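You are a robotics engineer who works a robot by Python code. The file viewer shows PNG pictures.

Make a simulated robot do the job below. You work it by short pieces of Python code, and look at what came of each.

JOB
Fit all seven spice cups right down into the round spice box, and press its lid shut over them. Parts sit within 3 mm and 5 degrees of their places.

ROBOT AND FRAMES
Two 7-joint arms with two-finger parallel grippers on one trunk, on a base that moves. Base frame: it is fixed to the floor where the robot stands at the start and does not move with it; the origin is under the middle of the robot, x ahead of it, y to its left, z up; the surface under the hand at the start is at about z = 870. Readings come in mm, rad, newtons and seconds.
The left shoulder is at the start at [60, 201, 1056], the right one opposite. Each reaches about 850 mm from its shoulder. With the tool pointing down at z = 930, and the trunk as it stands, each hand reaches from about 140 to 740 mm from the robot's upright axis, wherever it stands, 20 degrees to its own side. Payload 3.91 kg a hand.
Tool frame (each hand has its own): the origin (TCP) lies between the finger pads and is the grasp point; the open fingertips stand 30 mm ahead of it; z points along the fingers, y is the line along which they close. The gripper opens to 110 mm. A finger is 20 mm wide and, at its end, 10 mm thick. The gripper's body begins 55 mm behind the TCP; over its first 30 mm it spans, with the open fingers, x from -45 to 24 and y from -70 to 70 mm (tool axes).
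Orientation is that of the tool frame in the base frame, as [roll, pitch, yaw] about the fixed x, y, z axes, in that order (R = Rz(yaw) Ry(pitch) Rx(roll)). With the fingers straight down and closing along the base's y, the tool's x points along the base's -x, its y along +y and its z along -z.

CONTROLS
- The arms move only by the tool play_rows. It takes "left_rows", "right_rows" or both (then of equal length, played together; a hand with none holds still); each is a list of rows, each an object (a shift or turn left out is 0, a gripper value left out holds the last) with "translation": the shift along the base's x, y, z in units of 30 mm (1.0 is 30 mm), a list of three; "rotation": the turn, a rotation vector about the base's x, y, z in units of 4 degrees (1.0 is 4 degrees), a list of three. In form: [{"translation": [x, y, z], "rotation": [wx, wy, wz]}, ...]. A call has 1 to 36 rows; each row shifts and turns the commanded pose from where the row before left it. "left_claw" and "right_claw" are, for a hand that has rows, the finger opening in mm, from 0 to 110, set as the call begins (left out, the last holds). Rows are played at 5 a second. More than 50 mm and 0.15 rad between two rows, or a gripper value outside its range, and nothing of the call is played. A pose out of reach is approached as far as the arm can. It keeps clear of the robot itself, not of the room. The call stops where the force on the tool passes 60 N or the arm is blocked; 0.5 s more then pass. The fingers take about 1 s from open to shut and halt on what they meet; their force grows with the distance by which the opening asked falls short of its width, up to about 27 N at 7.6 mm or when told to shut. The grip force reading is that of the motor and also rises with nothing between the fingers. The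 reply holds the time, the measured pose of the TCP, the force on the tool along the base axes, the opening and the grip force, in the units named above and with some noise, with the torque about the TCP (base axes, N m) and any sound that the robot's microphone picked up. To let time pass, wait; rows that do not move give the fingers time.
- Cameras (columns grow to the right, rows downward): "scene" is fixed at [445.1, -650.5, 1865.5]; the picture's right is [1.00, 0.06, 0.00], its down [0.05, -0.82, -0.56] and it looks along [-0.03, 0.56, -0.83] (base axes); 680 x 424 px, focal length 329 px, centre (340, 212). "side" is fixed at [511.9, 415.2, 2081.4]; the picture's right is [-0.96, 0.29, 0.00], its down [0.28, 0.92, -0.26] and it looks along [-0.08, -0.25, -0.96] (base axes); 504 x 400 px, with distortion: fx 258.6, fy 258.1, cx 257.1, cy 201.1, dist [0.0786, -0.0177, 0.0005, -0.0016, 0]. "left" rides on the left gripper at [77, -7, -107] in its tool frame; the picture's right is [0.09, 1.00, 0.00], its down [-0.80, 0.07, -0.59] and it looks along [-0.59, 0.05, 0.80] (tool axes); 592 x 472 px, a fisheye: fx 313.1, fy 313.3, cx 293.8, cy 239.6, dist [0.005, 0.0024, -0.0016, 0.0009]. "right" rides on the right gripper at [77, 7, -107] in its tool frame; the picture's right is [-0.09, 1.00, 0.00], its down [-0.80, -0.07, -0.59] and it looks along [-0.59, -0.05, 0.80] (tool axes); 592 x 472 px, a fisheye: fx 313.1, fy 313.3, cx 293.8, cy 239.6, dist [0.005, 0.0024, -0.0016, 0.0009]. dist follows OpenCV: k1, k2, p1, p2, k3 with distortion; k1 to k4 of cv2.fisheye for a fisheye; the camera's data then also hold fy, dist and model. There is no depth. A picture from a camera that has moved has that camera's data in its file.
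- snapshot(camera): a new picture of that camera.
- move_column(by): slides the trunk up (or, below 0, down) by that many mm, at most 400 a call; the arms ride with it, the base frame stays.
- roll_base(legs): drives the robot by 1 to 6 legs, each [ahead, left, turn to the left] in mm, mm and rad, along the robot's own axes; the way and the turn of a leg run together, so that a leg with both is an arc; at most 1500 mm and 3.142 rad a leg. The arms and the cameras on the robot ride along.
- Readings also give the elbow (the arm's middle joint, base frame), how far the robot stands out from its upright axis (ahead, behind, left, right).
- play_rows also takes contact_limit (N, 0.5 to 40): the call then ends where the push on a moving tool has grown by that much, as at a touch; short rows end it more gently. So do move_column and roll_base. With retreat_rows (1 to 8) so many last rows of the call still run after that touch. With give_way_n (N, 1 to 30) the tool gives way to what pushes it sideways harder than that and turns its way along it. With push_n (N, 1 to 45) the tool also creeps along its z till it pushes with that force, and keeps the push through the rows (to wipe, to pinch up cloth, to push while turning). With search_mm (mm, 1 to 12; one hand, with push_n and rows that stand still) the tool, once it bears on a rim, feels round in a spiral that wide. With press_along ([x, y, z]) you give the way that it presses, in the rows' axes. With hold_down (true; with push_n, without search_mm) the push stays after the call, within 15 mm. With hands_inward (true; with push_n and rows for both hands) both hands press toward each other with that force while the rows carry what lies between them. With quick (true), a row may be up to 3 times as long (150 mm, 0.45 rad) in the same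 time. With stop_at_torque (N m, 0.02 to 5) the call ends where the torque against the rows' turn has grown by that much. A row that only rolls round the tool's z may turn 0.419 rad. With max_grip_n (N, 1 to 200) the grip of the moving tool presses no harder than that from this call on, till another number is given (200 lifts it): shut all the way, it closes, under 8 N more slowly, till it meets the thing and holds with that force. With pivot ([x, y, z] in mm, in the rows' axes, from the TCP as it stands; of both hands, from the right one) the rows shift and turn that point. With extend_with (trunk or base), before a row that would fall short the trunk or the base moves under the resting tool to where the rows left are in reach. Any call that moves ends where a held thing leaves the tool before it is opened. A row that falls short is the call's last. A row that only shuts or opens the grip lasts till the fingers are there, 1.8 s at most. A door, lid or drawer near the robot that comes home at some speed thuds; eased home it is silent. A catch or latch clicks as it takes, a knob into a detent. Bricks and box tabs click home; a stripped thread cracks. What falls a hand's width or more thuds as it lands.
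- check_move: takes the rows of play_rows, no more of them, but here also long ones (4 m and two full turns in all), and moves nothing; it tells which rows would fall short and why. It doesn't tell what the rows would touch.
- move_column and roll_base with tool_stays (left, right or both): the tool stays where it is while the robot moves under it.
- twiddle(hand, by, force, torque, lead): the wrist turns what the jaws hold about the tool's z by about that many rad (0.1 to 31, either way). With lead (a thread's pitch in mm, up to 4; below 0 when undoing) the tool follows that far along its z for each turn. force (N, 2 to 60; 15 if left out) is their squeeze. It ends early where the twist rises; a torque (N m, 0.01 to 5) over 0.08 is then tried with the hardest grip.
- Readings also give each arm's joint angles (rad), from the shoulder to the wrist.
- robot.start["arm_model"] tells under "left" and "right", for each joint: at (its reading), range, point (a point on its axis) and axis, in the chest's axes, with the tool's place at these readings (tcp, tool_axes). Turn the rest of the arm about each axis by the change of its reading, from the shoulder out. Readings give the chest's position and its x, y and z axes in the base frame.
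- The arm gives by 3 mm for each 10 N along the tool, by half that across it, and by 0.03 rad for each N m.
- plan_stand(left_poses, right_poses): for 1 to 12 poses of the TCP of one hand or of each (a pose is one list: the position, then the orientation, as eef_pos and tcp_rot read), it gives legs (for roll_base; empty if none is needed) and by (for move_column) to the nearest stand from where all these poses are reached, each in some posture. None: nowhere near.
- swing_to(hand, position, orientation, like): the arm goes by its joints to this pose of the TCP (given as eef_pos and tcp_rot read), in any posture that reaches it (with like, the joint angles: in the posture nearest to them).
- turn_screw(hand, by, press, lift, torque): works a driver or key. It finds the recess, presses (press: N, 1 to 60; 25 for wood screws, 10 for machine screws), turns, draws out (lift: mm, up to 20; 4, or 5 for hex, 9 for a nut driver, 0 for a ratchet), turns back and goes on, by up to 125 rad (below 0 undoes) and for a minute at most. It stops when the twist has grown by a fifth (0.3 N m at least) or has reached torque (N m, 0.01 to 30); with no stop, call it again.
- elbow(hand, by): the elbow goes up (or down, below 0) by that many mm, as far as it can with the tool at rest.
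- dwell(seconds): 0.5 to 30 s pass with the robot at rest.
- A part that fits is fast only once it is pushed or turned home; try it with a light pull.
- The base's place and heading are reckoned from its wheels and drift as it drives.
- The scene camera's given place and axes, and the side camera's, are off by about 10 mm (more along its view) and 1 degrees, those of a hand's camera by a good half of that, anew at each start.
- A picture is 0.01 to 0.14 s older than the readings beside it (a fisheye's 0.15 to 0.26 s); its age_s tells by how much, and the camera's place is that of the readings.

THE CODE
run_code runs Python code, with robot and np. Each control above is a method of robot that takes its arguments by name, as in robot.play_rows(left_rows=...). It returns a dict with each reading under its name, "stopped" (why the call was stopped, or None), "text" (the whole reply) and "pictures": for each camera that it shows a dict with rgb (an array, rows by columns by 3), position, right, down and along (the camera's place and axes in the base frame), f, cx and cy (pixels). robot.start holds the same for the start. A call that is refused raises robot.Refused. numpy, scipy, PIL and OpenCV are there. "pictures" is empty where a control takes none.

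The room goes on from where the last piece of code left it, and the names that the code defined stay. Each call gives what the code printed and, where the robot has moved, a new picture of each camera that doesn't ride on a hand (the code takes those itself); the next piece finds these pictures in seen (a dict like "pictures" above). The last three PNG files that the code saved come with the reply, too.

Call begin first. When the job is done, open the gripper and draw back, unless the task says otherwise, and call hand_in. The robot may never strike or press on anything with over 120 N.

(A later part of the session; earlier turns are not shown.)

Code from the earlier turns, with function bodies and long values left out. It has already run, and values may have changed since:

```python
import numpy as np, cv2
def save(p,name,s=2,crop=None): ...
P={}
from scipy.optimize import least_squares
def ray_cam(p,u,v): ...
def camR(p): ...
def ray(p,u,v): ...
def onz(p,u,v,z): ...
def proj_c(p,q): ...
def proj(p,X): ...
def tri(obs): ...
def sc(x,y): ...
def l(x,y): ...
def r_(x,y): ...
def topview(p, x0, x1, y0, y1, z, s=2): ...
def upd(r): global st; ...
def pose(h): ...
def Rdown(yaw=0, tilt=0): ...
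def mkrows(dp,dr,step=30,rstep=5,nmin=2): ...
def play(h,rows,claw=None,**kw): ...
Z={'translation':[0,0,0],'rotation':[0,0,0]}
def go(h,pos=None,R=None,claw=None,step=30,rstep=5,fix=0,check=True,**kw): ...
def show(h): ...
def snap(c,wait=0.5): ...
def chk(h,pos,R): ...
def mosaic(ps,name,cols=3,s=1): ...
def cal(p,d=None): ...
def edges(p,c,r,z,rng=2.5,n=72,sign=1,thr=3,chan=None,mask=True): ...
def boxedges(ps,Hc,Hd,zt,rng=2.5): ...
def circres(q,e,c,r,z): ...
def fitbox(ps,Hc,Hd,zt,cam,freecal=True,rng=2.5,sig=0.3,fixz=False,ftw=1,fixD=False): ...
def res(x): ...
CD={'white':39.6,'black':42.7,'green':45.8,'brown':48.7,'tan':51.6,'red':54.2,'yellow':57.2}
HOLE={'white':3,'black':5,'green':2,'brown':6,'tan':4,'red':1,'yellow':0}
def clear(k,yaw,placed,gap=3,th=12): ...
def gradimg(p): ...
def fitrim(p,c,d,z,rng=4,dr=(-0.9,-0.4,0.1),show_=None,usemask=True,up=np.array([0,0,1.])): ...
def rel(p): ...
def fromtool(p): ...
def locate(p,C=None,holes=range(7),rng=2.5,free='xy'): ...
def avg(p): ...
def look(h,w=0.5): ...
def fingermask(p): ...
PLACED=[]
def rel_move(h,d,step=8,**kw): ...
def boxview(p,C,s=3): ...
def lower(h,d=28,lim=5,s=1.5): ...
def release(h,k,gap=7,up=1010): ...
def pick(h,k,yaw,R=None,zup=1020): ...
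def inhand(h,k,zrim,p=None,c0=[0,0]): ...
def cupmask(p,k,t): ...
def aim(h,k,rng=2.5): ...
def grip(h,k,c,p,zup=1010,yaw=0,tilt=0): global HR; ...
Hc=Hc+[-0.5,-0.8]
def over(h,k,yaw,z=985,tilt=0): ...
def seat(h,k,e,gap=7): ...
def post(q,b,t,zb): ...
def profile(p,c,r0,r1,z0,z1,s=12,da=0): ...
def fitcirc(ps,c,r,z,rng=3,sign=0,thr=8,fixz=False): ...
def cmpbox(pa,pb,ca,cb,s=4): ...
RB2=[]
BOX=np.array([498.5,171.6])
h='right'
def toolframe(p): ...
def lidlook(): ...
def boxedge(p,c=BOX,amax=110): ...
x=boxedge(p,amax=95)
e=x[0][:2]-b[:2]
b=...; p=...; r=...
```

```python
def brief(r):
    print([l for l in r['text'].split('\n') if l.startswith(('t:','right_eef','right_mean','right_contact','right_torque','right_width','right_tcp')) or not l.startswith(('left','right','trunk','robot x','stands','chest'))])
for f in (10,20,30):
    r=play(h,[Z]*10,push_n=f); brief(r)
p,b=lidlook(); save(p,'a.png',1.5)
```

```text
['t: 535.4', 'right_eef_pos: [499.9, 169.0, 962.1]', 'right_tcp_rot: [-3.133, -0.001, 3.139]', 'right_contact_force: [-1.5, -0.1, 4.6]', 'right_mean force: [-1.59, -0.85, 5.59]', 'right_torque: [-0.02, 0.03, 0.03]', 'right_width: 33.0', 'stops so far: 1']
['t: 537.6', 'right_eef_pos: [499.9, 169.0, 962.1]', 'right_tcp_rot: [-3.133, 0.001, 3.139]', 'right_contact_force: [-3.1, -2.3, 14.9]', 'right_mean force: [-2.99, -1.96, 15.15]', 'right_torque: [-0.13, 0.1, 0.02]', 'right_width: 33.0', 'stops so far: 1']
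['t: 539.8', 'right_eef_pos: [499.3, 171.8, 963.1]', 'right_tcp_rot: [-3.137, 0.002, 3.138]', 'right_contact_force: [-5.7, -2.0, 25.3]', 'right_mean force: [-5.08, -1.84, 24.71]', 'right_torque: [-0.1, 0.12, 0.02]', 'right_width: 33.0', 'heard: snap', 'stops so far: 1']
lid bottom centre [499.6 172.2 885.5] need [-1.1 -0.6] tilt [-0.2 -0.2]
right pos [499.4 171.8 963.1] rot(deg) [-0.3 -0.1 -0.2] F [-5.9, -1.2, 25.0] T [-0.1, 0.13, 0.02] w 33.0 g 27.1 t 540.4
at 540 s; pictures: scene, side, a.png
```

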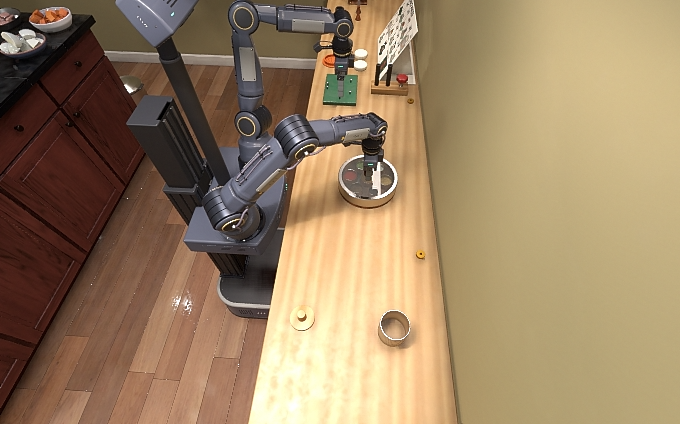

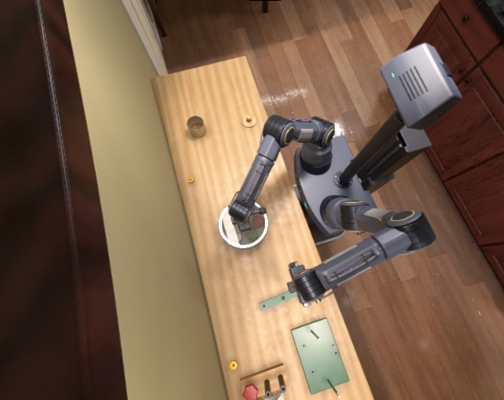

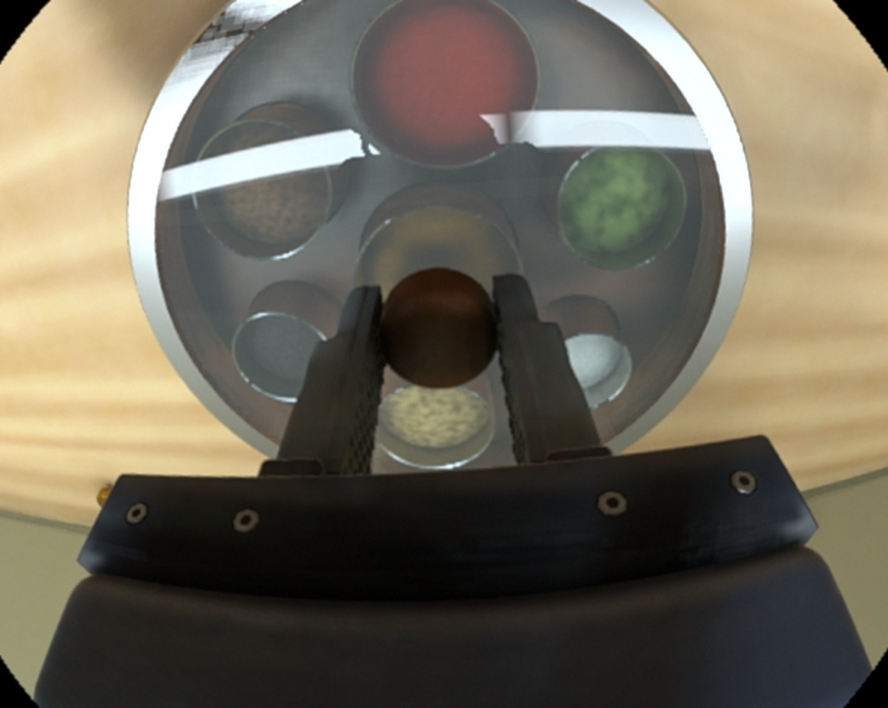

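```python
def fz():
    r=upd(robot.dwell(seconds=0.5)); return r.get('right_mean force',r['right_contact_force'])
for i in range(16):
    f=fz(); print(i,f,pose(h)[0])
    if f[2]<-6.5: break
    d=2.5 if f[2]>8 else 1.0
    r=play(h,[{'translation':[0,0,d/30]},Z]); 
    if 'heard' in r['text']: brief(r)
    if pose(h)[0][2]>966: print('rose'); break
show(h)
```

```text
0 [-5.54, -1.38, 24.7] [499.4 171.8 963.1]
1 [-3.32, -0.65, 20.27] [499.4 171.8 963.1]
2 [-3.1, -0.59, 16.38] [499.4 171.8 963.1]
3 [-2.86, 0.09, 12.43] [499.4 171.8 963.1]
4 [-1.69, -0.95, 4.45] [499.5 171.8 963.1]
5 [-3.55, -1.38, 2.42] [499.5 171.8 963.1]
6 [-0.96, 1.29, 2.77] [499.5 171.8 963.1]
7 [-0.24, 0.51, -1.05] [499.5 171.8 963.1]
8 [-0.24, 2.58, -3.61] [499.5 171.8 963.1]
9 [0.12, 3.32, -3.44] [499.5 171.8 963.1]
10 [0.17, 3.18, -5.12] [499.5 171.8 963.1]
11 [0.22, 1.13, -9.63] [500.  169.1 966.2]
right pos [500.  169.1 966.2] rot(deg) [-0.4  0.1 -0.4] F [-0.1, -0.5, -3.6] T [0.03, 0.0, 0.01] w 33.0 g 26.5 t 551.9
at 552 s; pictures: scene, side
```

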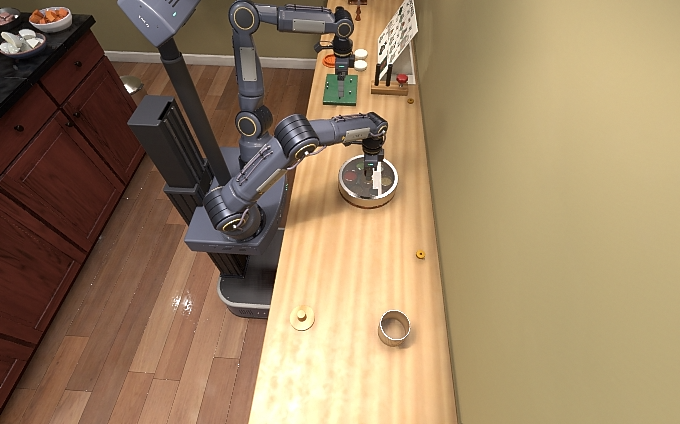

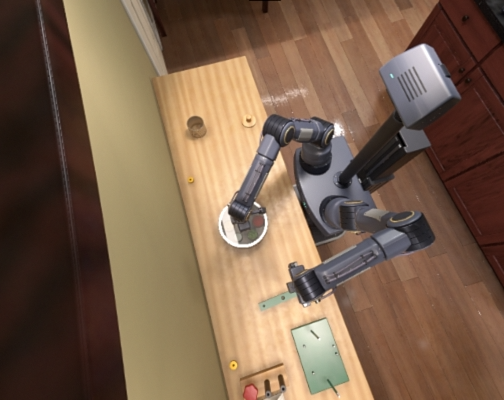

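```python
p,b=lidlook(); save(p,'a.png',1.3); print(fz())
r=play(h,[{'translation':[0,0,-0.7/30]}]*12,contact_limit=6); brief(r)
for f in (12,22,32):
    r=play(h,[Z]*10,push_n=f); brief(r)
p,b=lidlook(); save(p,'b.png',1.3)
```

```text
lid bottom centre [499.9 169.6 888.8] need [-1.4  2. ] tilt [-0.1  0. ]
right pos [499.9 169.3 965.8] rot(deg) [-0.5  0.1 -0.3] F [0.7, -0.2, -4.4] T [0.0, -0.03, 0.0] w 33.0 g 27.1 t 552.4
[0.02, -0.07, -4.23]
STOPPED: stopped in row 9 (right hand): the force on the tool changed by as much as was asked; the commanded pose now lies on the row's line, as far along as the tool got
['t: 555.2', 'right_eef_pos: [500.6, 169.5, 961.4]', 'right_tcp_rot: [-3.136, -0.003, 3.138]', 'right_contact_force: [-0.3, 0.7, -3.2]', 'right_torque: [0.08, -0.01, 0.04]', 'right_width: 33.0', 'stops so far: 1', "stopped in row 9 (right hand): the force on the tool changed by as much as was asked; the commanded pose now lies on the row's line, as far along as the tool got"]
['t: 557.4', 'right_eef_pos: [500.6, 169.5, 961.4]', 'right_tcp_rot: [-3.136, -0.002, 3.138]', 'right_contact_force: [-2.1, -1.9, 9.3]', 'right_mean force: [-1.23, -1.17, 6.86]', 'right_torque: [0.02, 0.11, -0.03]', 'right_width: 33.0', 'stops so far: 1']
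['t: 559.6', 'right_eef_pos: [500.6, 169.5, 961.4]', 'right_tcp_rot: [-3.137, 0.001, 3.138]', 'right_contact_force: [-2.7, -2.0, 17.9]', 'right_mean force: [-2.61, -2.21, 16.85]', 'right_torque: [-0.04, 0.05, 0.03]', 'right_width: 33.0', 'stops so far: 1']
['t: 561.8', 'right_eef_pos: [500.6, 169.6, 961.4]', 'right_tcp_rot: [-3.135, 0.004, 3.138]', 'right_contact_force: [-3.9, -3.7, 27.4]', 'right_mean force: [-3.39, -3.5, 26.92]', 'right_torque: [-0.1, 0.04, 0.02]', 'right_width: 33.0', 'stops so far: 1']
lid bottom centre [500.4 170.3 884.7] need [-1.9  1.3] tilt [-0.3 -0.1]
right pos [500.6 169.6 961.4] rot(deg) [-0.4 -0.2 -0.2] F [-3.0, -3.2, 27.8] T [-0.11, 0.08, 0.04] w 33.0 g 27.0 t 562.3
at 562 s; pictures: scene, side, a.png, b.png
```

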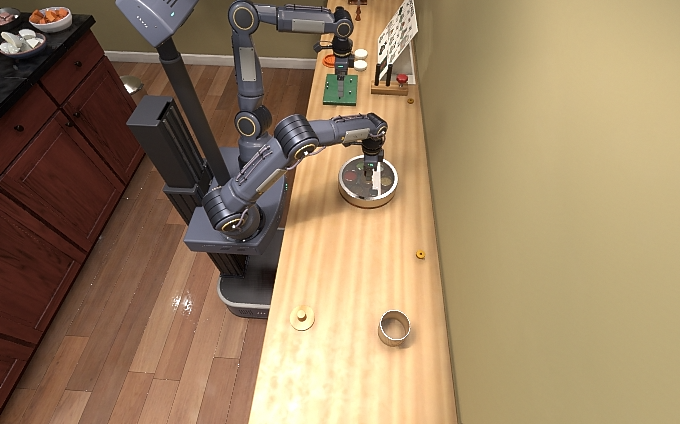

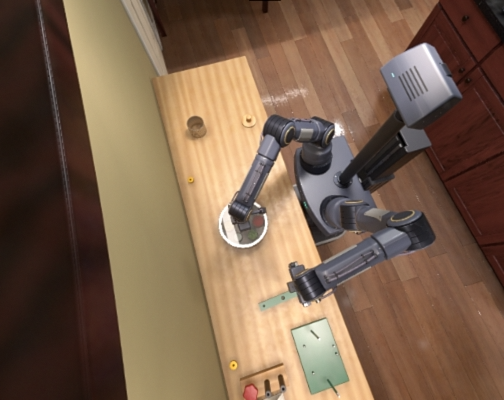

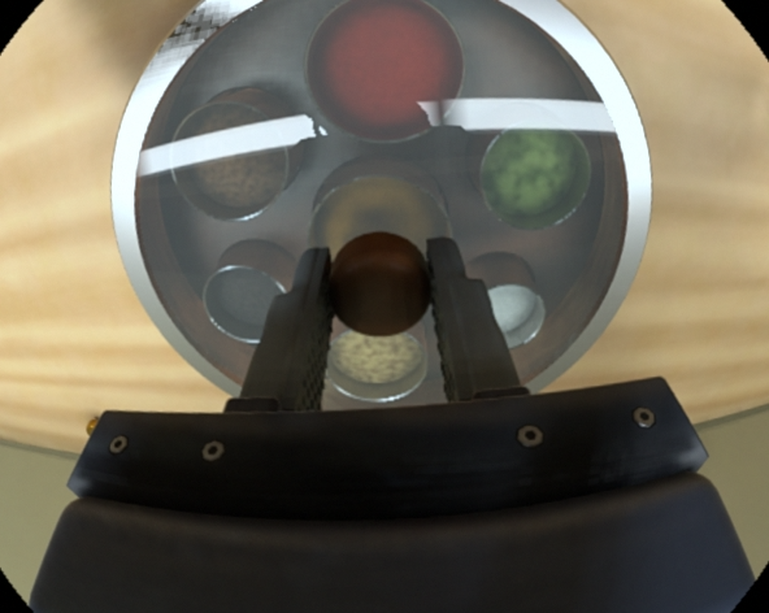

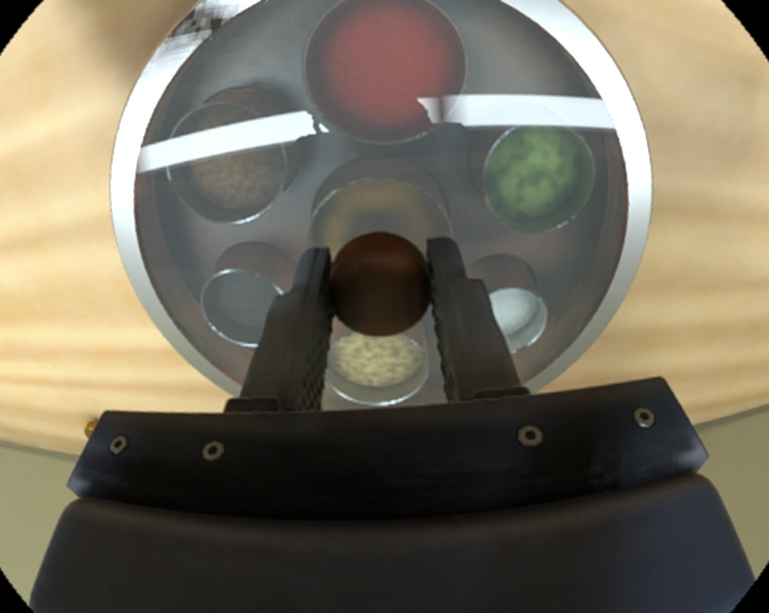

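```python
for f in (37,43):
    r=play(h,[Z]*10,push_n=f); brief(r)
    if 'snap' in r['text']: break
p,b=lidlook(); save(p,'b.png',1.3)
```

```text
['t: 564.5', 'right_eef_pos: [500.8, 168.7, 958.8]', 'right_tcp_rot: [-3.14, 0.007, 3.135]', 'right_contact_force: [-4.1, -4.8, 33.6]', 'right_mean force: [-3.82, -4.17, 30.85]', 'right_torque: [-0.08, 0.12, -0.02]', 'right_width: 33.0', 'stops so far: 1']
['t: 566.7', 'right_eef_pos: [500.9, 168.7, 958.7]', 'right_tcp_rot: [-3.14, 0.006, 3.136]', 'right_contact_force: [-4.5, -4.0, 38.4]', 'right_mean force: [-4.83, -5.56, 38.19]', 'right_torque: [-0.04, 0.18, 0.02]', 'right_width: 33.0', 'stops so far: 1']
lid bottom centre [501.  170.  881.3] need [-2.5  1.6] tilt [-0.5 -0.4]
right pos [500.9 168.7 958.7] rot(deg) [-0.1 -0.3 -0.3] F [-5.1, -5.7, 38.6] T [-0.09, 0.18, 0.01] w 33.0 g 27.4 t 567.2
at 567 s; pictures: scene, side, b.png
```

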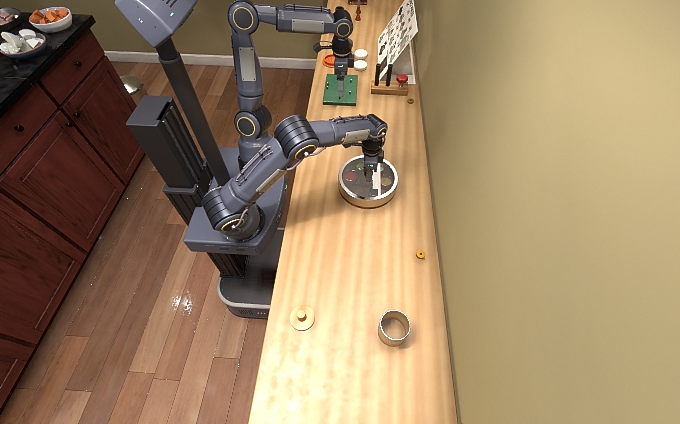

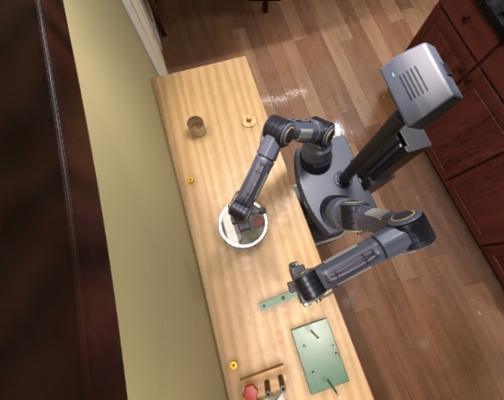

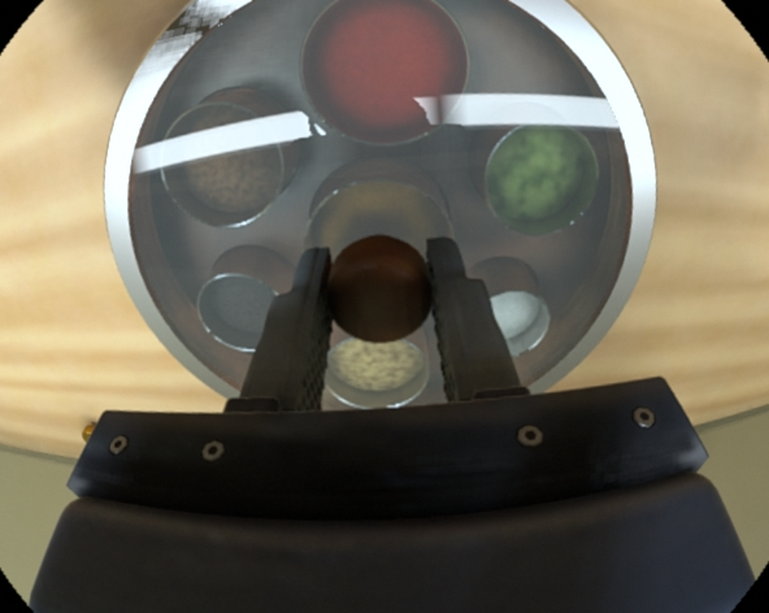

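```python
for i in range(14):
    f=fz()
    if f[2]<3: break
    play(h,[{'translation':[0,0,(2.5 if f[2]>10 else 1.0)/30]},Z])
show(h)
play(h,[Z]*6,claw=50); show(h)
p=look(h); c=fitcirc([p],BOX,100.3,926,fixz=True); print('lid',c,'tcp',p['tp'],np.degrees(p['tR'][:2,2]))
go(h,np.r_[c[0],961.5],Rdown(0),step=3,check=False); p=look(h); c=fitcirc([p],BOX,100.3,926,fixz=True); print('lid',c,'tcp',p['tp'],np.degrees(p['tR'][:2,2]))
play(h,[Z]*8,claw=0,max_grip_n=200); pg1=look(h); show(h); print(fitcirc([pg1],BOX,100.3,926,fixz=True),pg1['tp'])
z0=pose(h)[0][2]
for i in range(14):
    r=play(h,[{'translation':[0,0,1/30]},Z]); 
    if 'heard' in r['text']: brief(r)
    print(i,fz(),pose(h)[0])
p=look(h); save(p,'a.png',1.5)
```

```text
right pos [501.1 168.7 958.7] rot(deg) [ 0.   0.  -0.2] F [-0.6, -1.1, 1.4] T [0.25, -0.04, -0.01] w 33.0 g 26.7 t 576.8
right pos [501.2 168.5 958.9] rot(deg) [-0.1  0.1 -0.2] F [0.2, -0.2, 0.2] T [0.0, 0.0, 0.0] w 50.2 g 0.0 t 578.9
lid (array([501.2, 169.3]), np.float64(101.55050727419523), 926, np.float64(0.13696922154011779), [60]) tcp [500.8 169.1 959.8] [-0.1 -0.1]
lid (array([500.4, 169.3]), np.float64(100.61197259364934), 926, np.float64(0.15141218029415798), [62]) tcp [500.5 169.4 958.3] [-0.  0.]
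right pos [498.4 169.4 958. ] rot(deg) [-0.1 -0.1 -0. ] F [0.1, -2.8, 1.9] T [0.05, 0.0, 0.0] w 33.1 g 26.9 t 583.1
(array([499.9, 170. ]), np.float64(100.89033483860939), 926, np.float64(0.13625129815669845), [67]) [499.1 169.9 958.7]
0 [-2.21, -3.64, -0.04] [498.5 169.4 958. ]
1 [-1.73, -2.54, -3.62] [498.5 169.4 958. ]
2 [-2.44, -0.18, -5.65] [498.5 169.4 958. ]
3 [-2.88, 0.14, -7.56] [498.5 169.4 958. ]
4 [-0.41, -0.66, -8.67] [500.7 170.7 963.2]
5 [0.31, -0.09, -3.8] [499.  169.3 963.8]
6 [-0.19, 0.24, -4.18] [499.5 170.  964.8]
7 [0.24, 0.18, -4.29] [499.6 170.  964.8]
8 [-0.22, -0.16, -4.18] [499.5 169.3 968.3]
9 [-0.32, -0.52, -4.57] [499.3 170.7 969.7]
10 [-0.06, -0.17, -3.92] [500.9 170.5 968.2]
11 [-0.05, 0.16, -4.07] [499.9 168.5 970.1]
12 [0.04, -0.16, -4.22] [500.9 170.  970.9]
13 [0.09, 0.13, -3.95] [500.7 170.9 971.7]
at 598 s; pictures: scene, side, a.png
```

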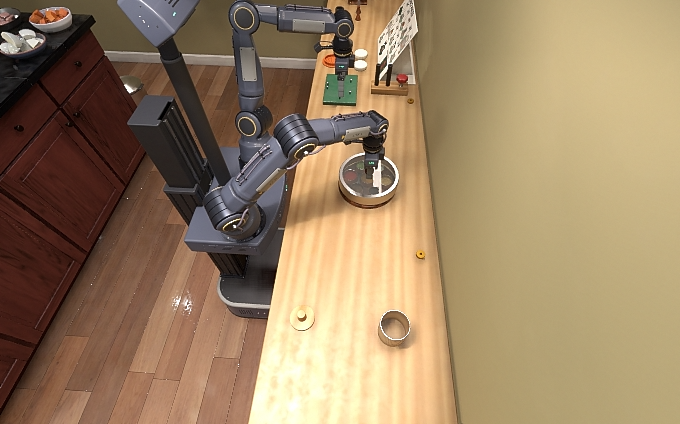

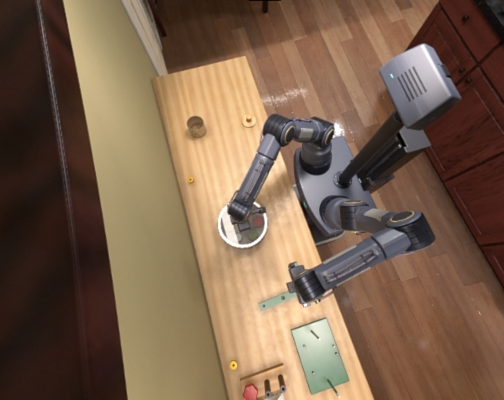

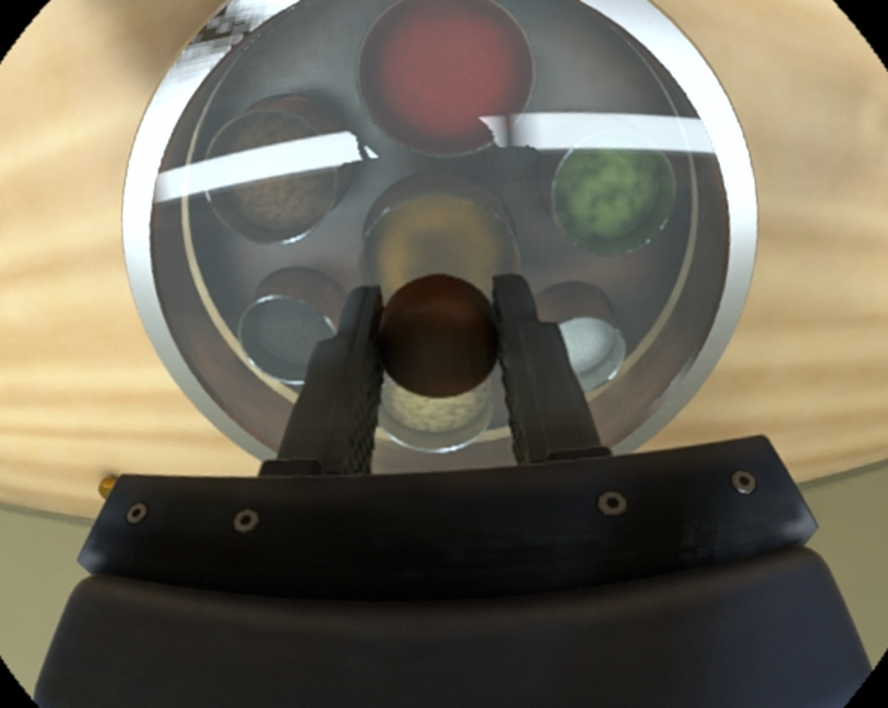

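```python
rel_move(h,[0,0,30],5); p=look(h); g=toolframe(p)
ti=fitcirc([g],[0,0],100.3,-32.5,fixz=True); print('top inner',ti)
zrel=-32.5-(100.31/ti[1]-1)*(g['position'][2]-0+32.5)
print('top z rel',zrel); dz=41.5-zrel
cb=fitcirc([g],[0,0],109.3,-dz,fixz=True,sign=-1,thr=4); print('bottom inner',cb,dz)
LT=pg1['tR'].T@np.r_[cb[0],-dz]; LN=pg1['tR'].T@np.array([0,0,1.])
p,b=lidlook(); x=boxedge(p,amax=95); print(x); e=x[0][:2]-b[:2]
r=rel_move(h,[e[0],e[1],900-b[2]],4,contact_limit=4); assert not r['stopped']
for i in range(4):
    p,b=lidlook(); x=boxedge(p,amax=95); e=x[0][:2]-b[:2]; print(x,'need',e)
    if np.linalg.norm(e)<1.0: break
    rel_move(h,[e[0]*.7,e[1]*.7,0])
save(p,'a.png',1.5)
```

```text
top inner (array([0.8, 0.2]), np.float64(100.73749262653482), -32.5, np.float64(0.1567963614275819), [67])
top z rel -31.911379851443364
bottom inner (array([0.6, 0.4]), np.float64(109.36594891088761), np.float64(-73.41137985144337), np.float64(0.10880475578662113), [66]) 73.41137985144337
lid bottom centre [502.3 170.5 928.3] need [-3.8  1.1] tilt [-0.  0.]
right pos [ 502.4  170.  1002. ] rot(deg) [-0.1 -0.2 -0. ] F [-0.1, 0.1, -4.0] T [-0.01, -0.02, -0.01] w 33.1 g 26.8 t 600.9
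(array([499.7, 171.5, 108.2]), np.float64(0.17), 63)
lid bottom centre [498.3 171.9 900.4] need [ 0.2 -0.3] tilt [-0.1  0.1]
right pos [497.  171.4 974.1] rot(deg) [-0.1 -0.2  0.1] F [-0.2, 0.0, -5.0] T [0.01, -0.03, 0.01] w 33.1 g 27.1 t 604.0
(array([500.3, 171.2, 108.2]), np.float64(0.1), 39) need [ 2.  -0.7]
lid bottom centre [499.3 171.4 899.8] need [-0.8  0.2] tilt [-0.   0.1]
right pos [498.4 170.9 972.8] rot(deg) [-0.1 -0.2  0.1] F [0.7, -0.7, -3.9] T [-0.02, 0.01, 0.0] w 33.1 g 26.3 t 605.2
(array([500.2, 171.1, 107.8]), np.float64(0.11), 43) need [ 0.9 -0.3]
at 605 s; pictures: scene, side, a.png
```

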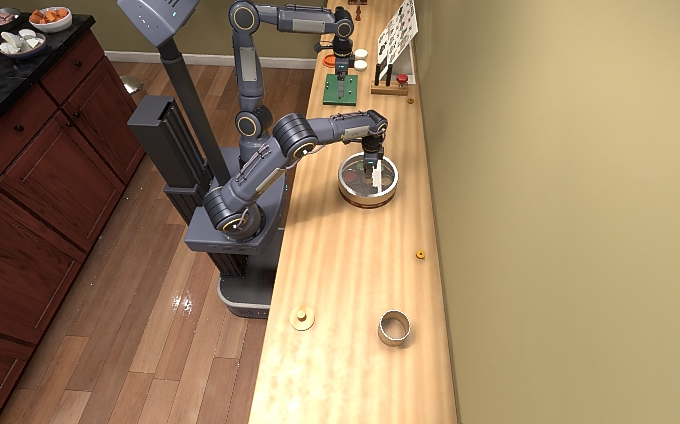

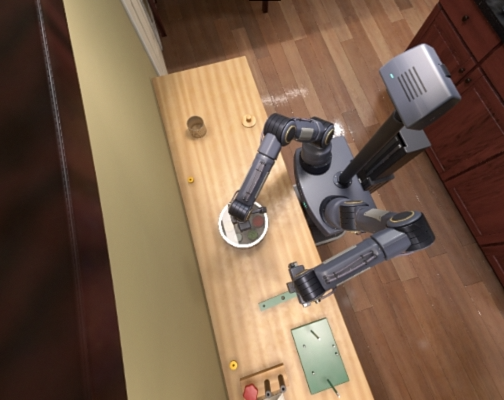

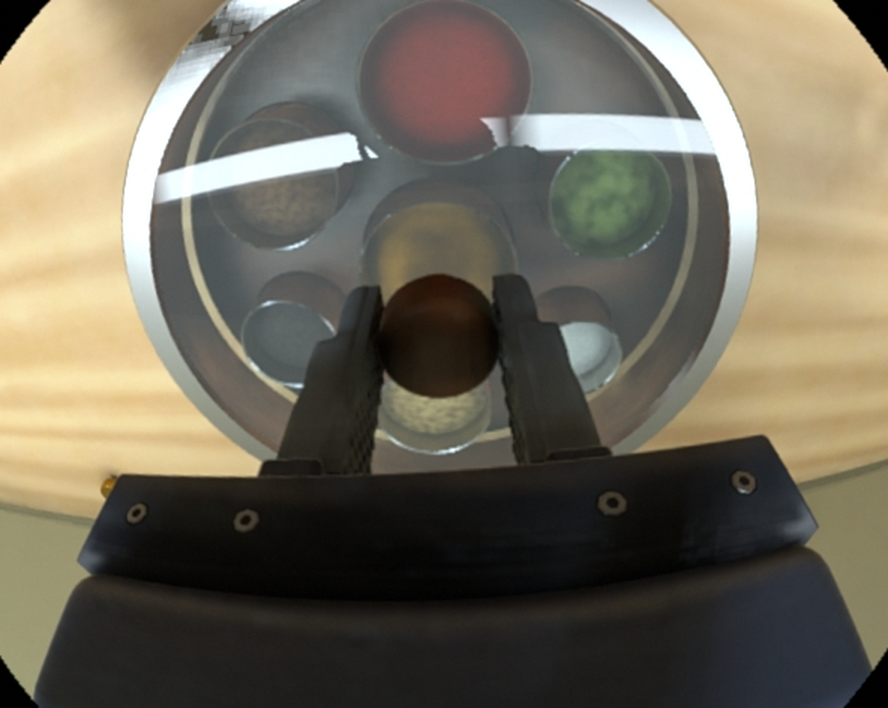

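```python
r=play(h,[{'translation':[0,0,-1/30]}]*21,contact_limit=6); brief(r)
p,b=lidlook(); heard=False
if b[2]<887.5:
    for f in (12,22,31):
        r=play(h,[Z]*10,push_n=f); brief(r); heard|='snap' in r['text']
p,b=lidlook(); save(p,'a.png',1.5); print(heard)
```

```text
STOPPED: stopped in row 19 (right hand): the force on the tool changed by as much as was asked; the commanded pose now lies on the row's line, as far along as the tool got
['t: 609.5', 'right_eef_pos: [499.0, 170.8, 959.4]', 'right_tcp_rot: [-3.14, 0.003, -3.14]', 'right_contact_force: [0.1, -0.2, -2.6]', 'right_torque: [0.01, -0.04, 0.01]', 'right_width: 33.1', 'stops so far: 1', "stopped in row 19 (right hand): the force on the tool changed by as much as was asked; the commanded pose now lies on the row's line, as far along as the tool got"]
lid bottom centre [500. 171. 886.] need [-1.5  0.6] tilt [-0.1  0. ]
right pos [499.  170.8 959.4] rot(deg) [-0.1 -0.2  0.1] F [0.4, 0.0, -3.7] T [-0.03, 0.0, 0.01] w 33.1 g 26.7 t 610.1
['t: 612.2', 'right_eef_pos: [499.0, 170.8, 959.3]', 'right_tcp_rot: [-3.14, 0.005, -3.14]', 'right_contact_force: [-1.9, -1.2, 7.3]', 'right_mean force: [-1.62, -1.39, 7.56]', 'right_torque: [-0.01, 0.03, 0.03]', 'right_width: 33.1', 'stops so far: 1']
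['t: 614.6', 'right_eef_pos: [499.2, 171.1, 959.4]', 'right_tcp_rot: [3.141, 0.006, -3.14]', 'right_contact_force: [-0.6, -1.9, 18.8]', 'right_mean force: [-2.5, -2.14, 16.81]', 'right_torque: [-0.22, 0.05, -0.02]', 'right_width: 33.1', 'heard: snap', 'stops so far: 1']
['t: 616.8', 'right_eef_pos: [499.2, 171.1, 959.4]', 'right_tcp_rot: [-3.141, 0.011, -3.139]', 'right_contact_force: [-0.7, -3.4, 27.3]', 'right_mean force: [-1.38, -3.13, 26.14]', 'right_torque: [-0.15, 0.03, 0.02]', 'right_width: 33.1', 'stops so far: 1']
lid bottom centre [499.9 171.7 886. ] need [-1.4 -0.1] tilt [-0.5 -0.1]
right pos [499.2 171.2 959.4] rot(deg) [-0.  -0.6  0.1] F [-1.1, -2.4, 26.6] T [-0.14, 0.07, 0.02] w 33.1 g 27.2 t 617.3
True
at 617 s; pictures: scene, side, a.png
```

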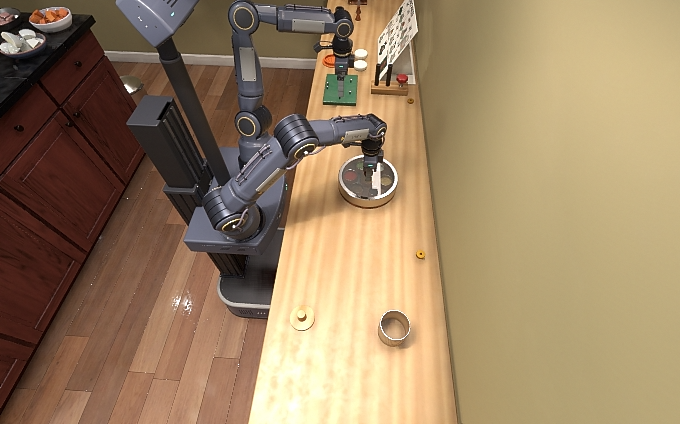

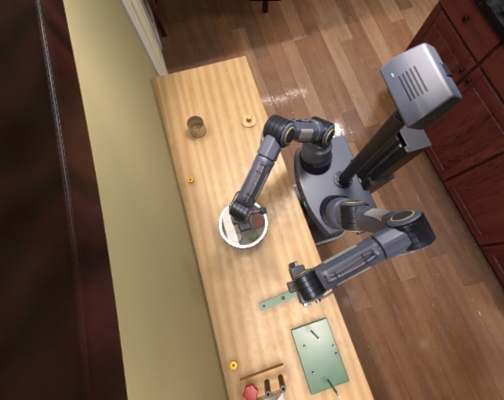

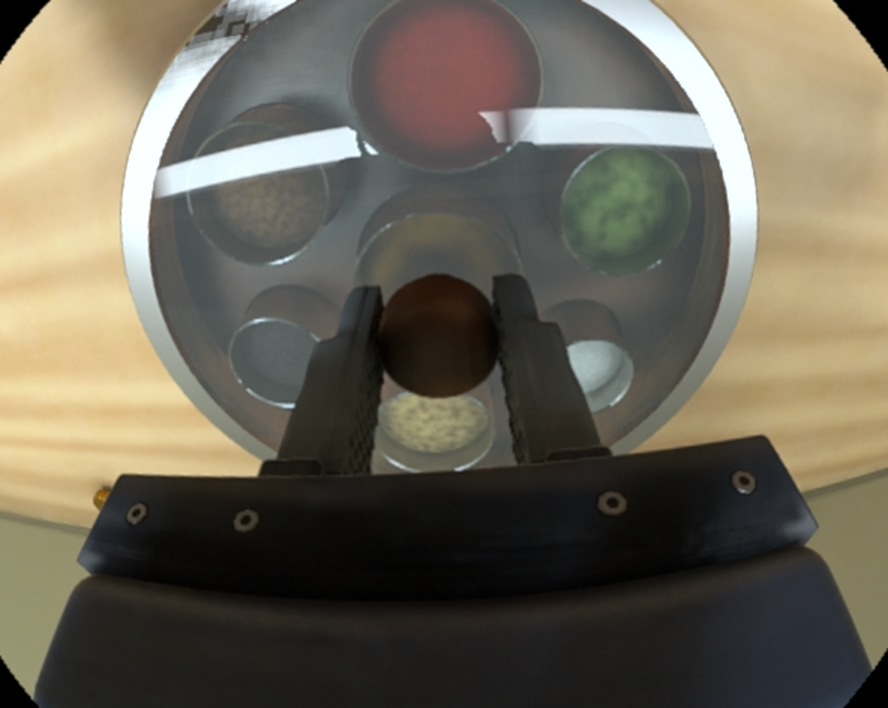

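```python
for i in range(20):
    f=fz()
    if f[2]<4.5: break
    r=play(h,[{'translation':[0,0,(2.0 if f[2]>14 else 0.8)/30]},Z])
    if 'heard' in r['text']: brief(r)
print(f); r=play(h,[Z]*7,claw=70); brief(r)
rel_move(h,[0,0,30],6); rel_move(h,[0,0,60],15); play(h,[Z]*3,claw=110)
V=[]
for pos,yaw,tilt in (([480,172,1060],0,0),([400,0,1010],45,10),([490,-30,1000],80,12),([330,172,1010],0,10)):
    go(h,pos,Rdown(yaw,tilt),check=False,step=22); V.append(look(h))
mosaic(V,'a.png',2,1.5)
print('lid ring',fitcirc(V,BOX,100.2,926))
for k in PLACED:
    o,_=fitrim(V[0],Hc[HOLE[k]]-Hc[0]+BOX+[1,0],CD[k],920,rng=3); print(k,o-(Hc[HOLE[k]]-Hc[0]+BOX))
mosaic([profile(q,np.array([499.5,171.2]),95,125,865,935,10) for q in V[1:]],'b.png',3)
```

```text
[0.98, -0.39, 3.99]
['t: 628.2', 'right_eef_pos: [499.3, 171.1, 959.6]', 'right_tcp_rot: [3.141, 0.005, -3.141]', 'right_contact_force: [0.2, 0.5, 0.7]', 'right_mean force: [-0.02, 0.07, -0.43]', 'right_torque: [-0.01, 0.04, -0.02]', 'right_width: 69.9', 'stops so far: 1']
lid ring (array([499. , 171.2]), np.float64(99.5543873008894), np.float64(928.1340012538662), np.float64(0.21411306040190795), [117, 26, 25, 36])
yellow [ 0.8 -1. ]
brown [ 1.8 -0.5]
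red [-0.1 -1.1]
tan [1.5 0.2]
white [ 1.9 -0.2]
green [ 2.1 -0.6]
black [-1.4 -0.4]
at 646 s; pictures: scene, side, a.png, b.png
```

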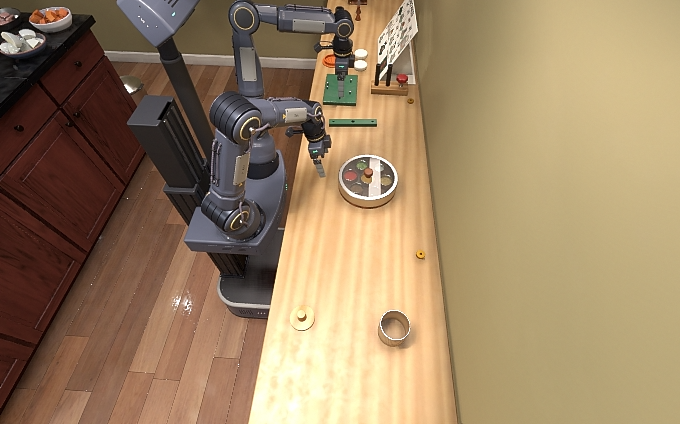

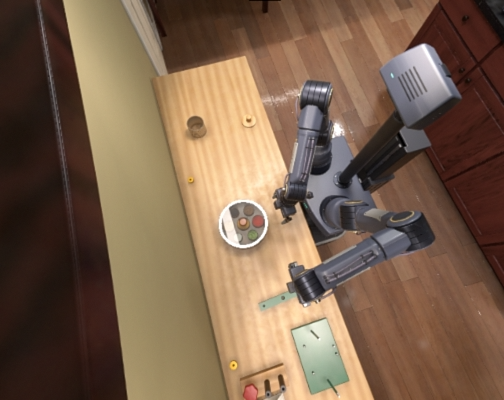

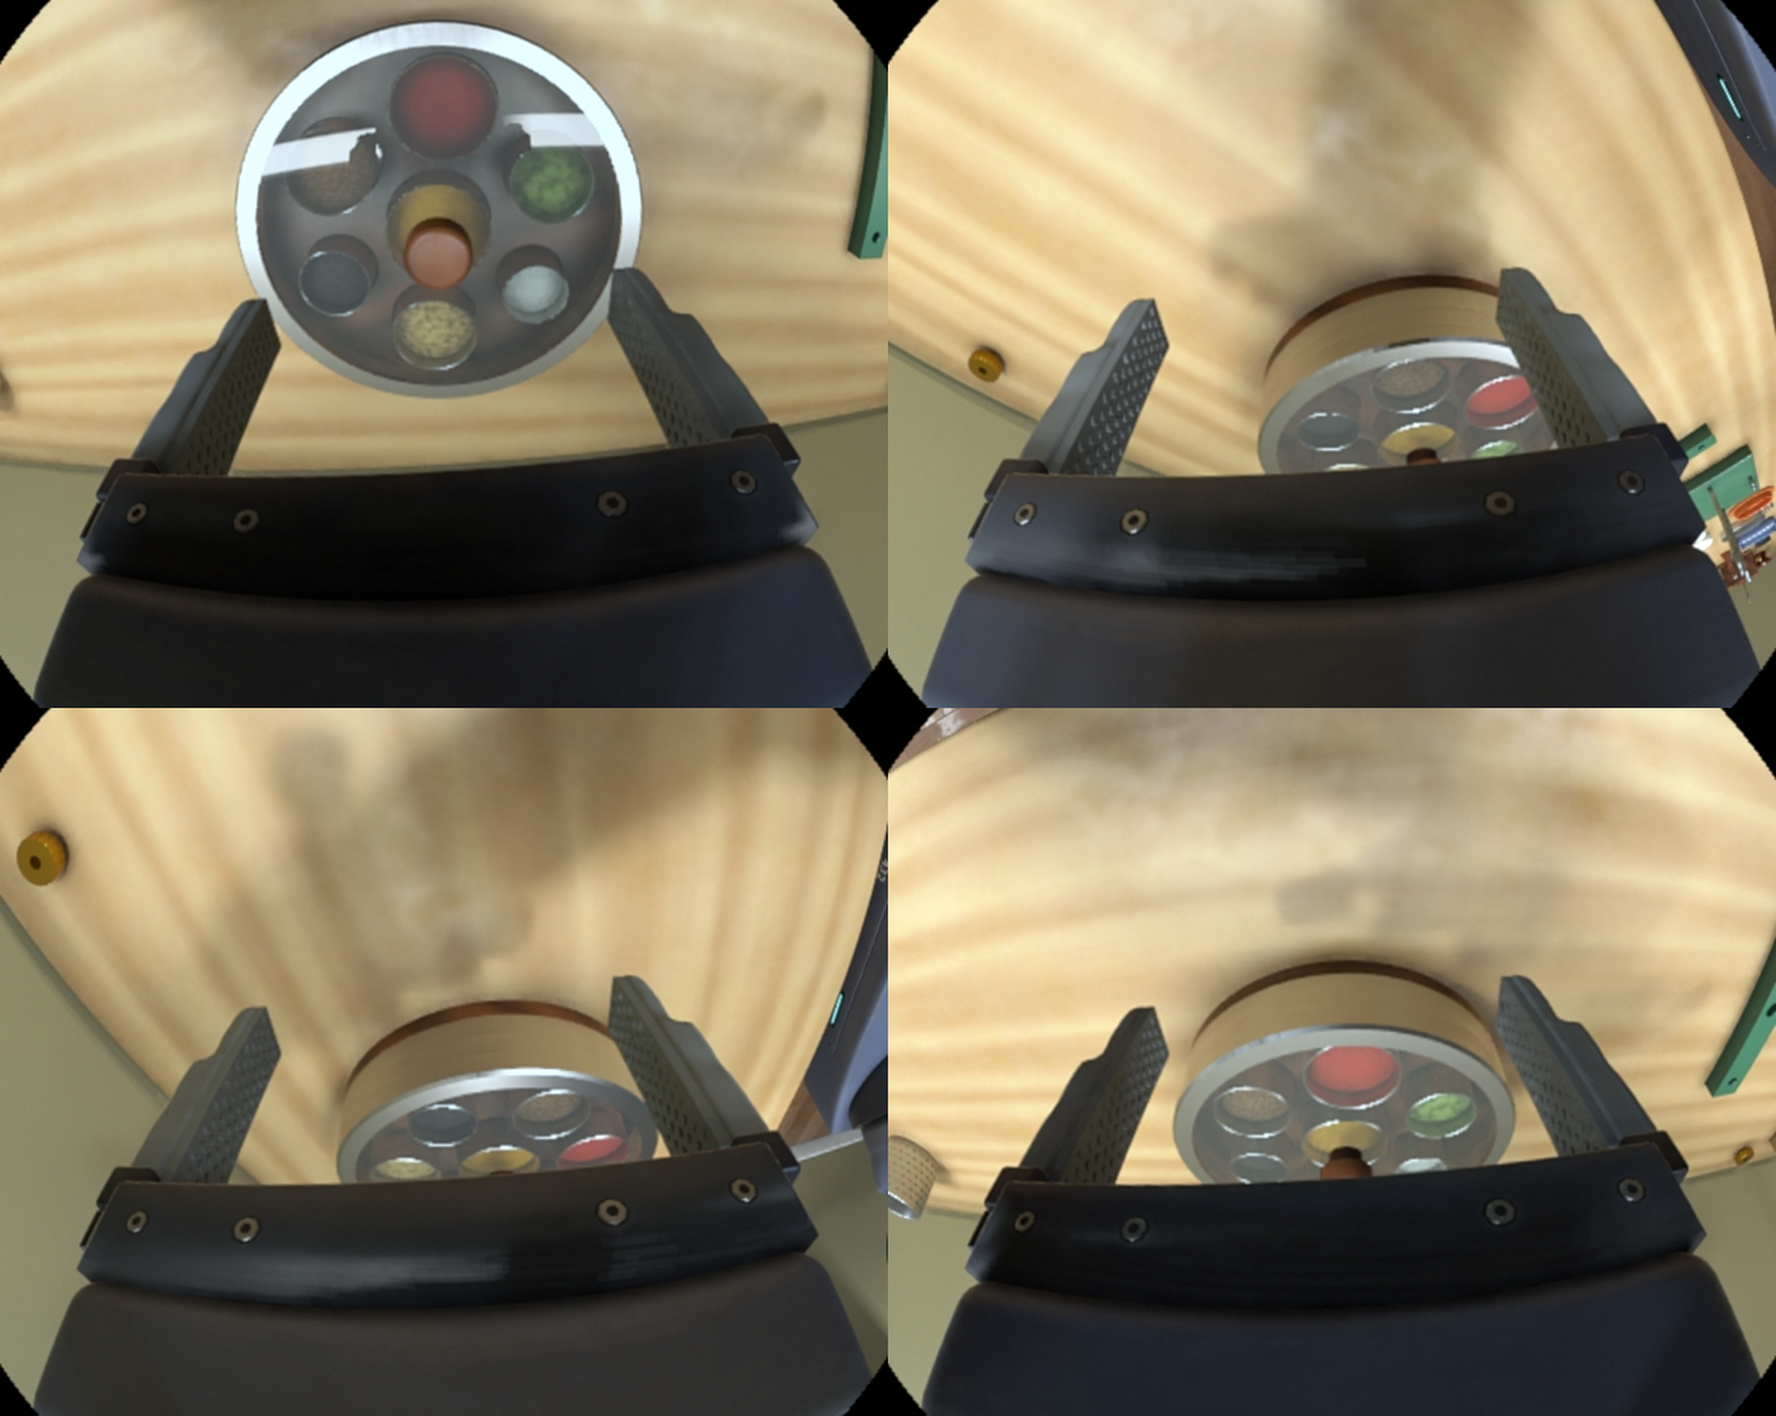

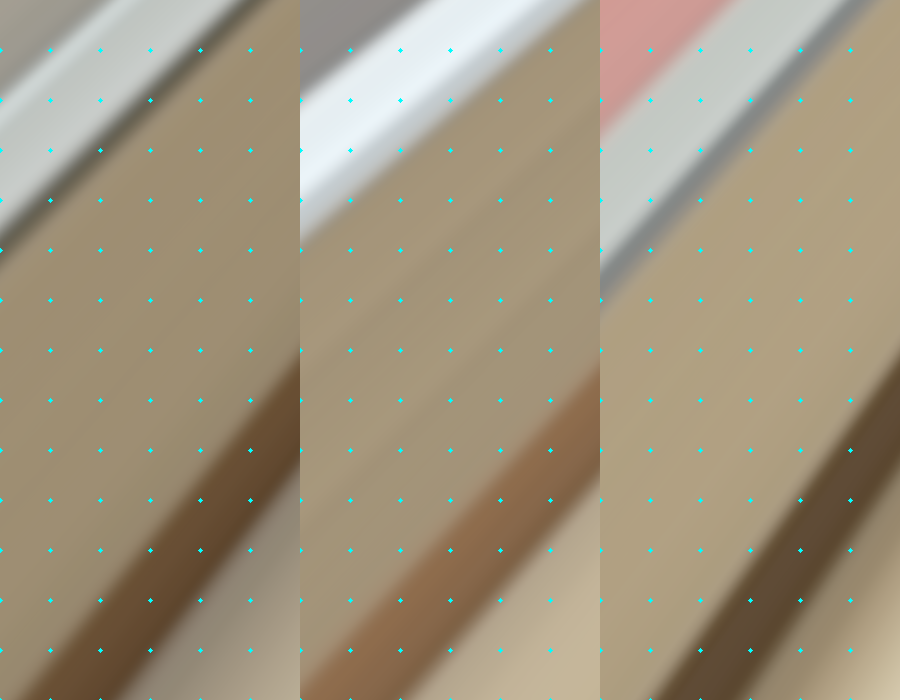

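```python
go('right',[330,130,1100],Rdown(0),check=False); go('right',[350,-150,1150],Rdown(0),claw=110,check=False)
go('left',[350,430,1170],Rdown(0),claw=110,check=False); upd(robot.dwell(seconds=2)); show('left'); show('right')
s1=snap('scene',0); save(np.hstack([np.asarray(P['scene']['rgb'])[:,230:480],np.asarray(s1['rgb'])[:,230:480]]),'a.png',3)
```

```text
left pos [ 352.   430.4 1170.7] rot(deg) [ 0.3  0.1 -0. ] F [0.9, 0.0, -0.6] T [0.02, 0.01, 0.0] w 110.0 g 0.1 t 653.7
right pos [ 352.2 -152.5 1151.2] rot(deg) [ 0.  -0.3 -0.1] F [-0.3, 0.1, 0.4] T [0.01, 0.01, 0.0] w 110.1 g 0.0 t 653.7
at 654 s; pictures: scene, side, a.png
```

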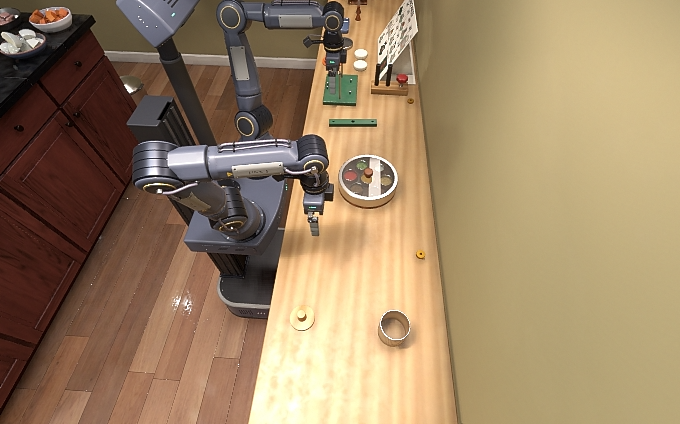

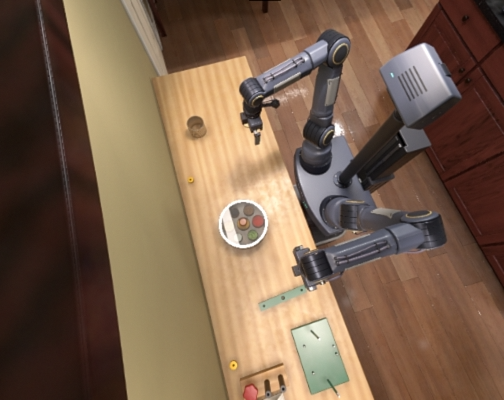

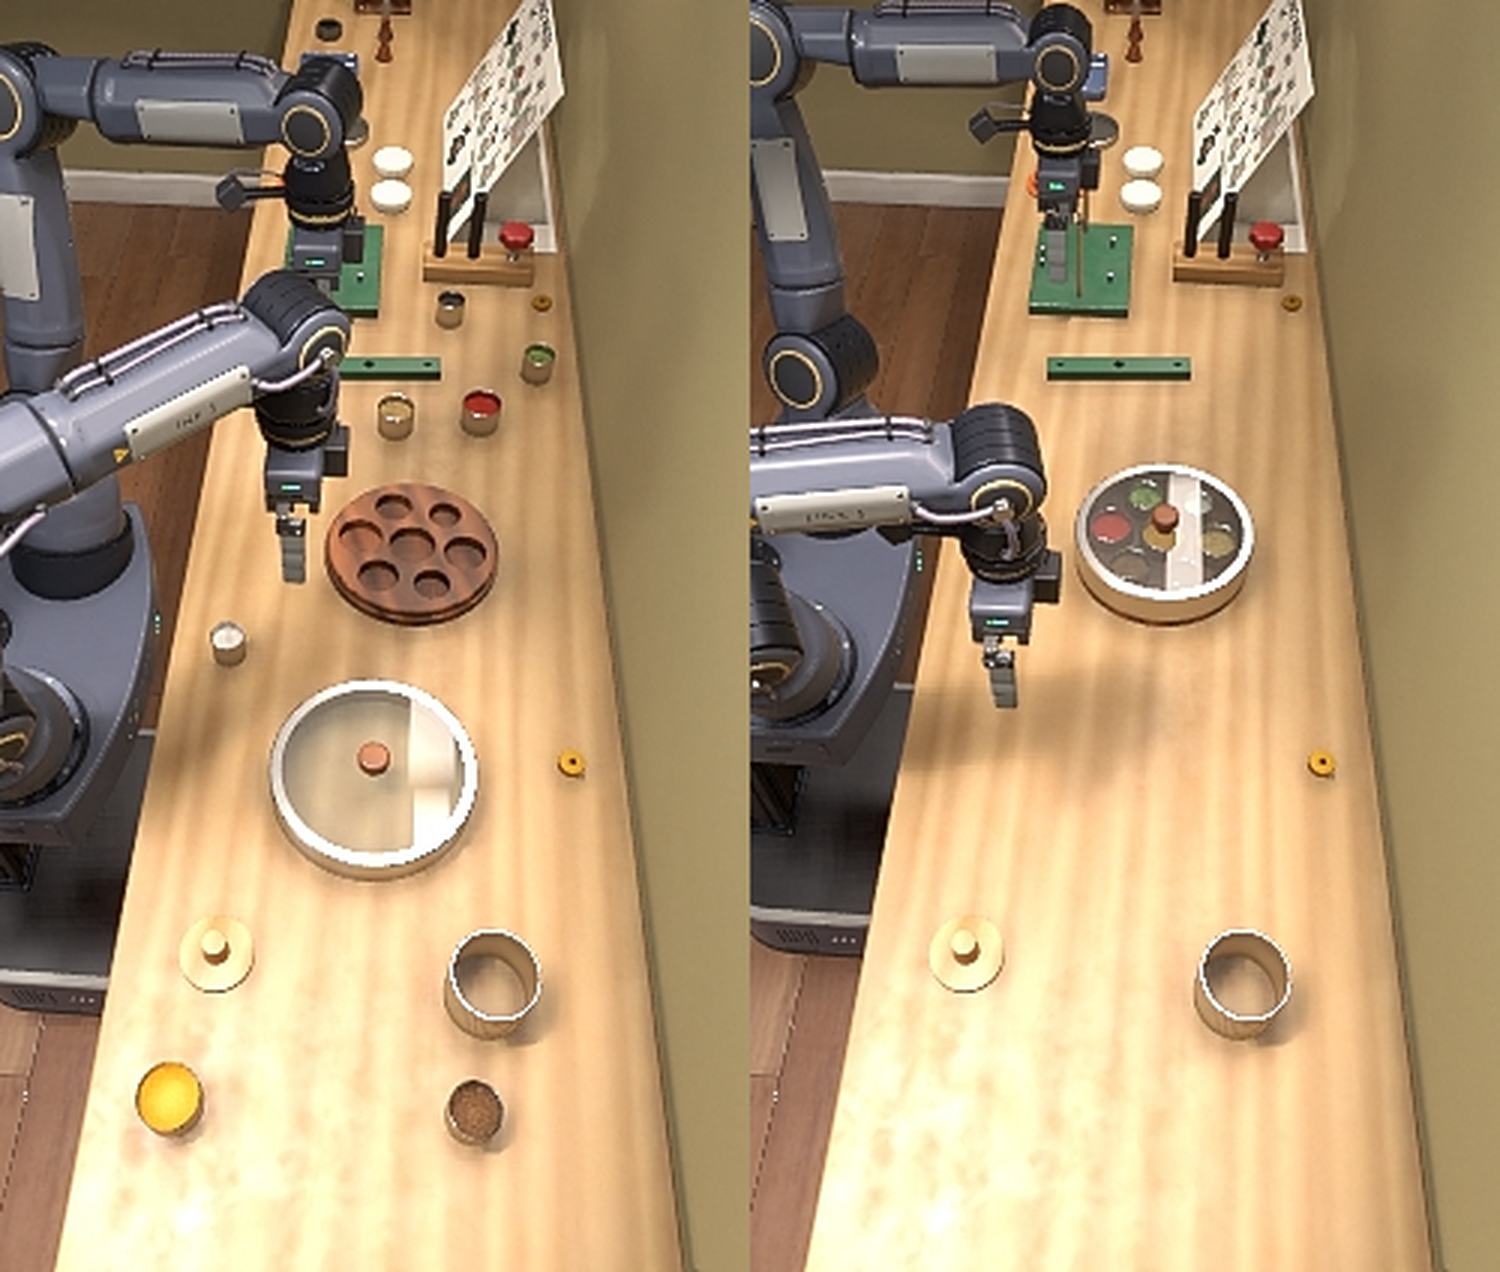

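Request:
hand_in()

```text
Handed in.
```

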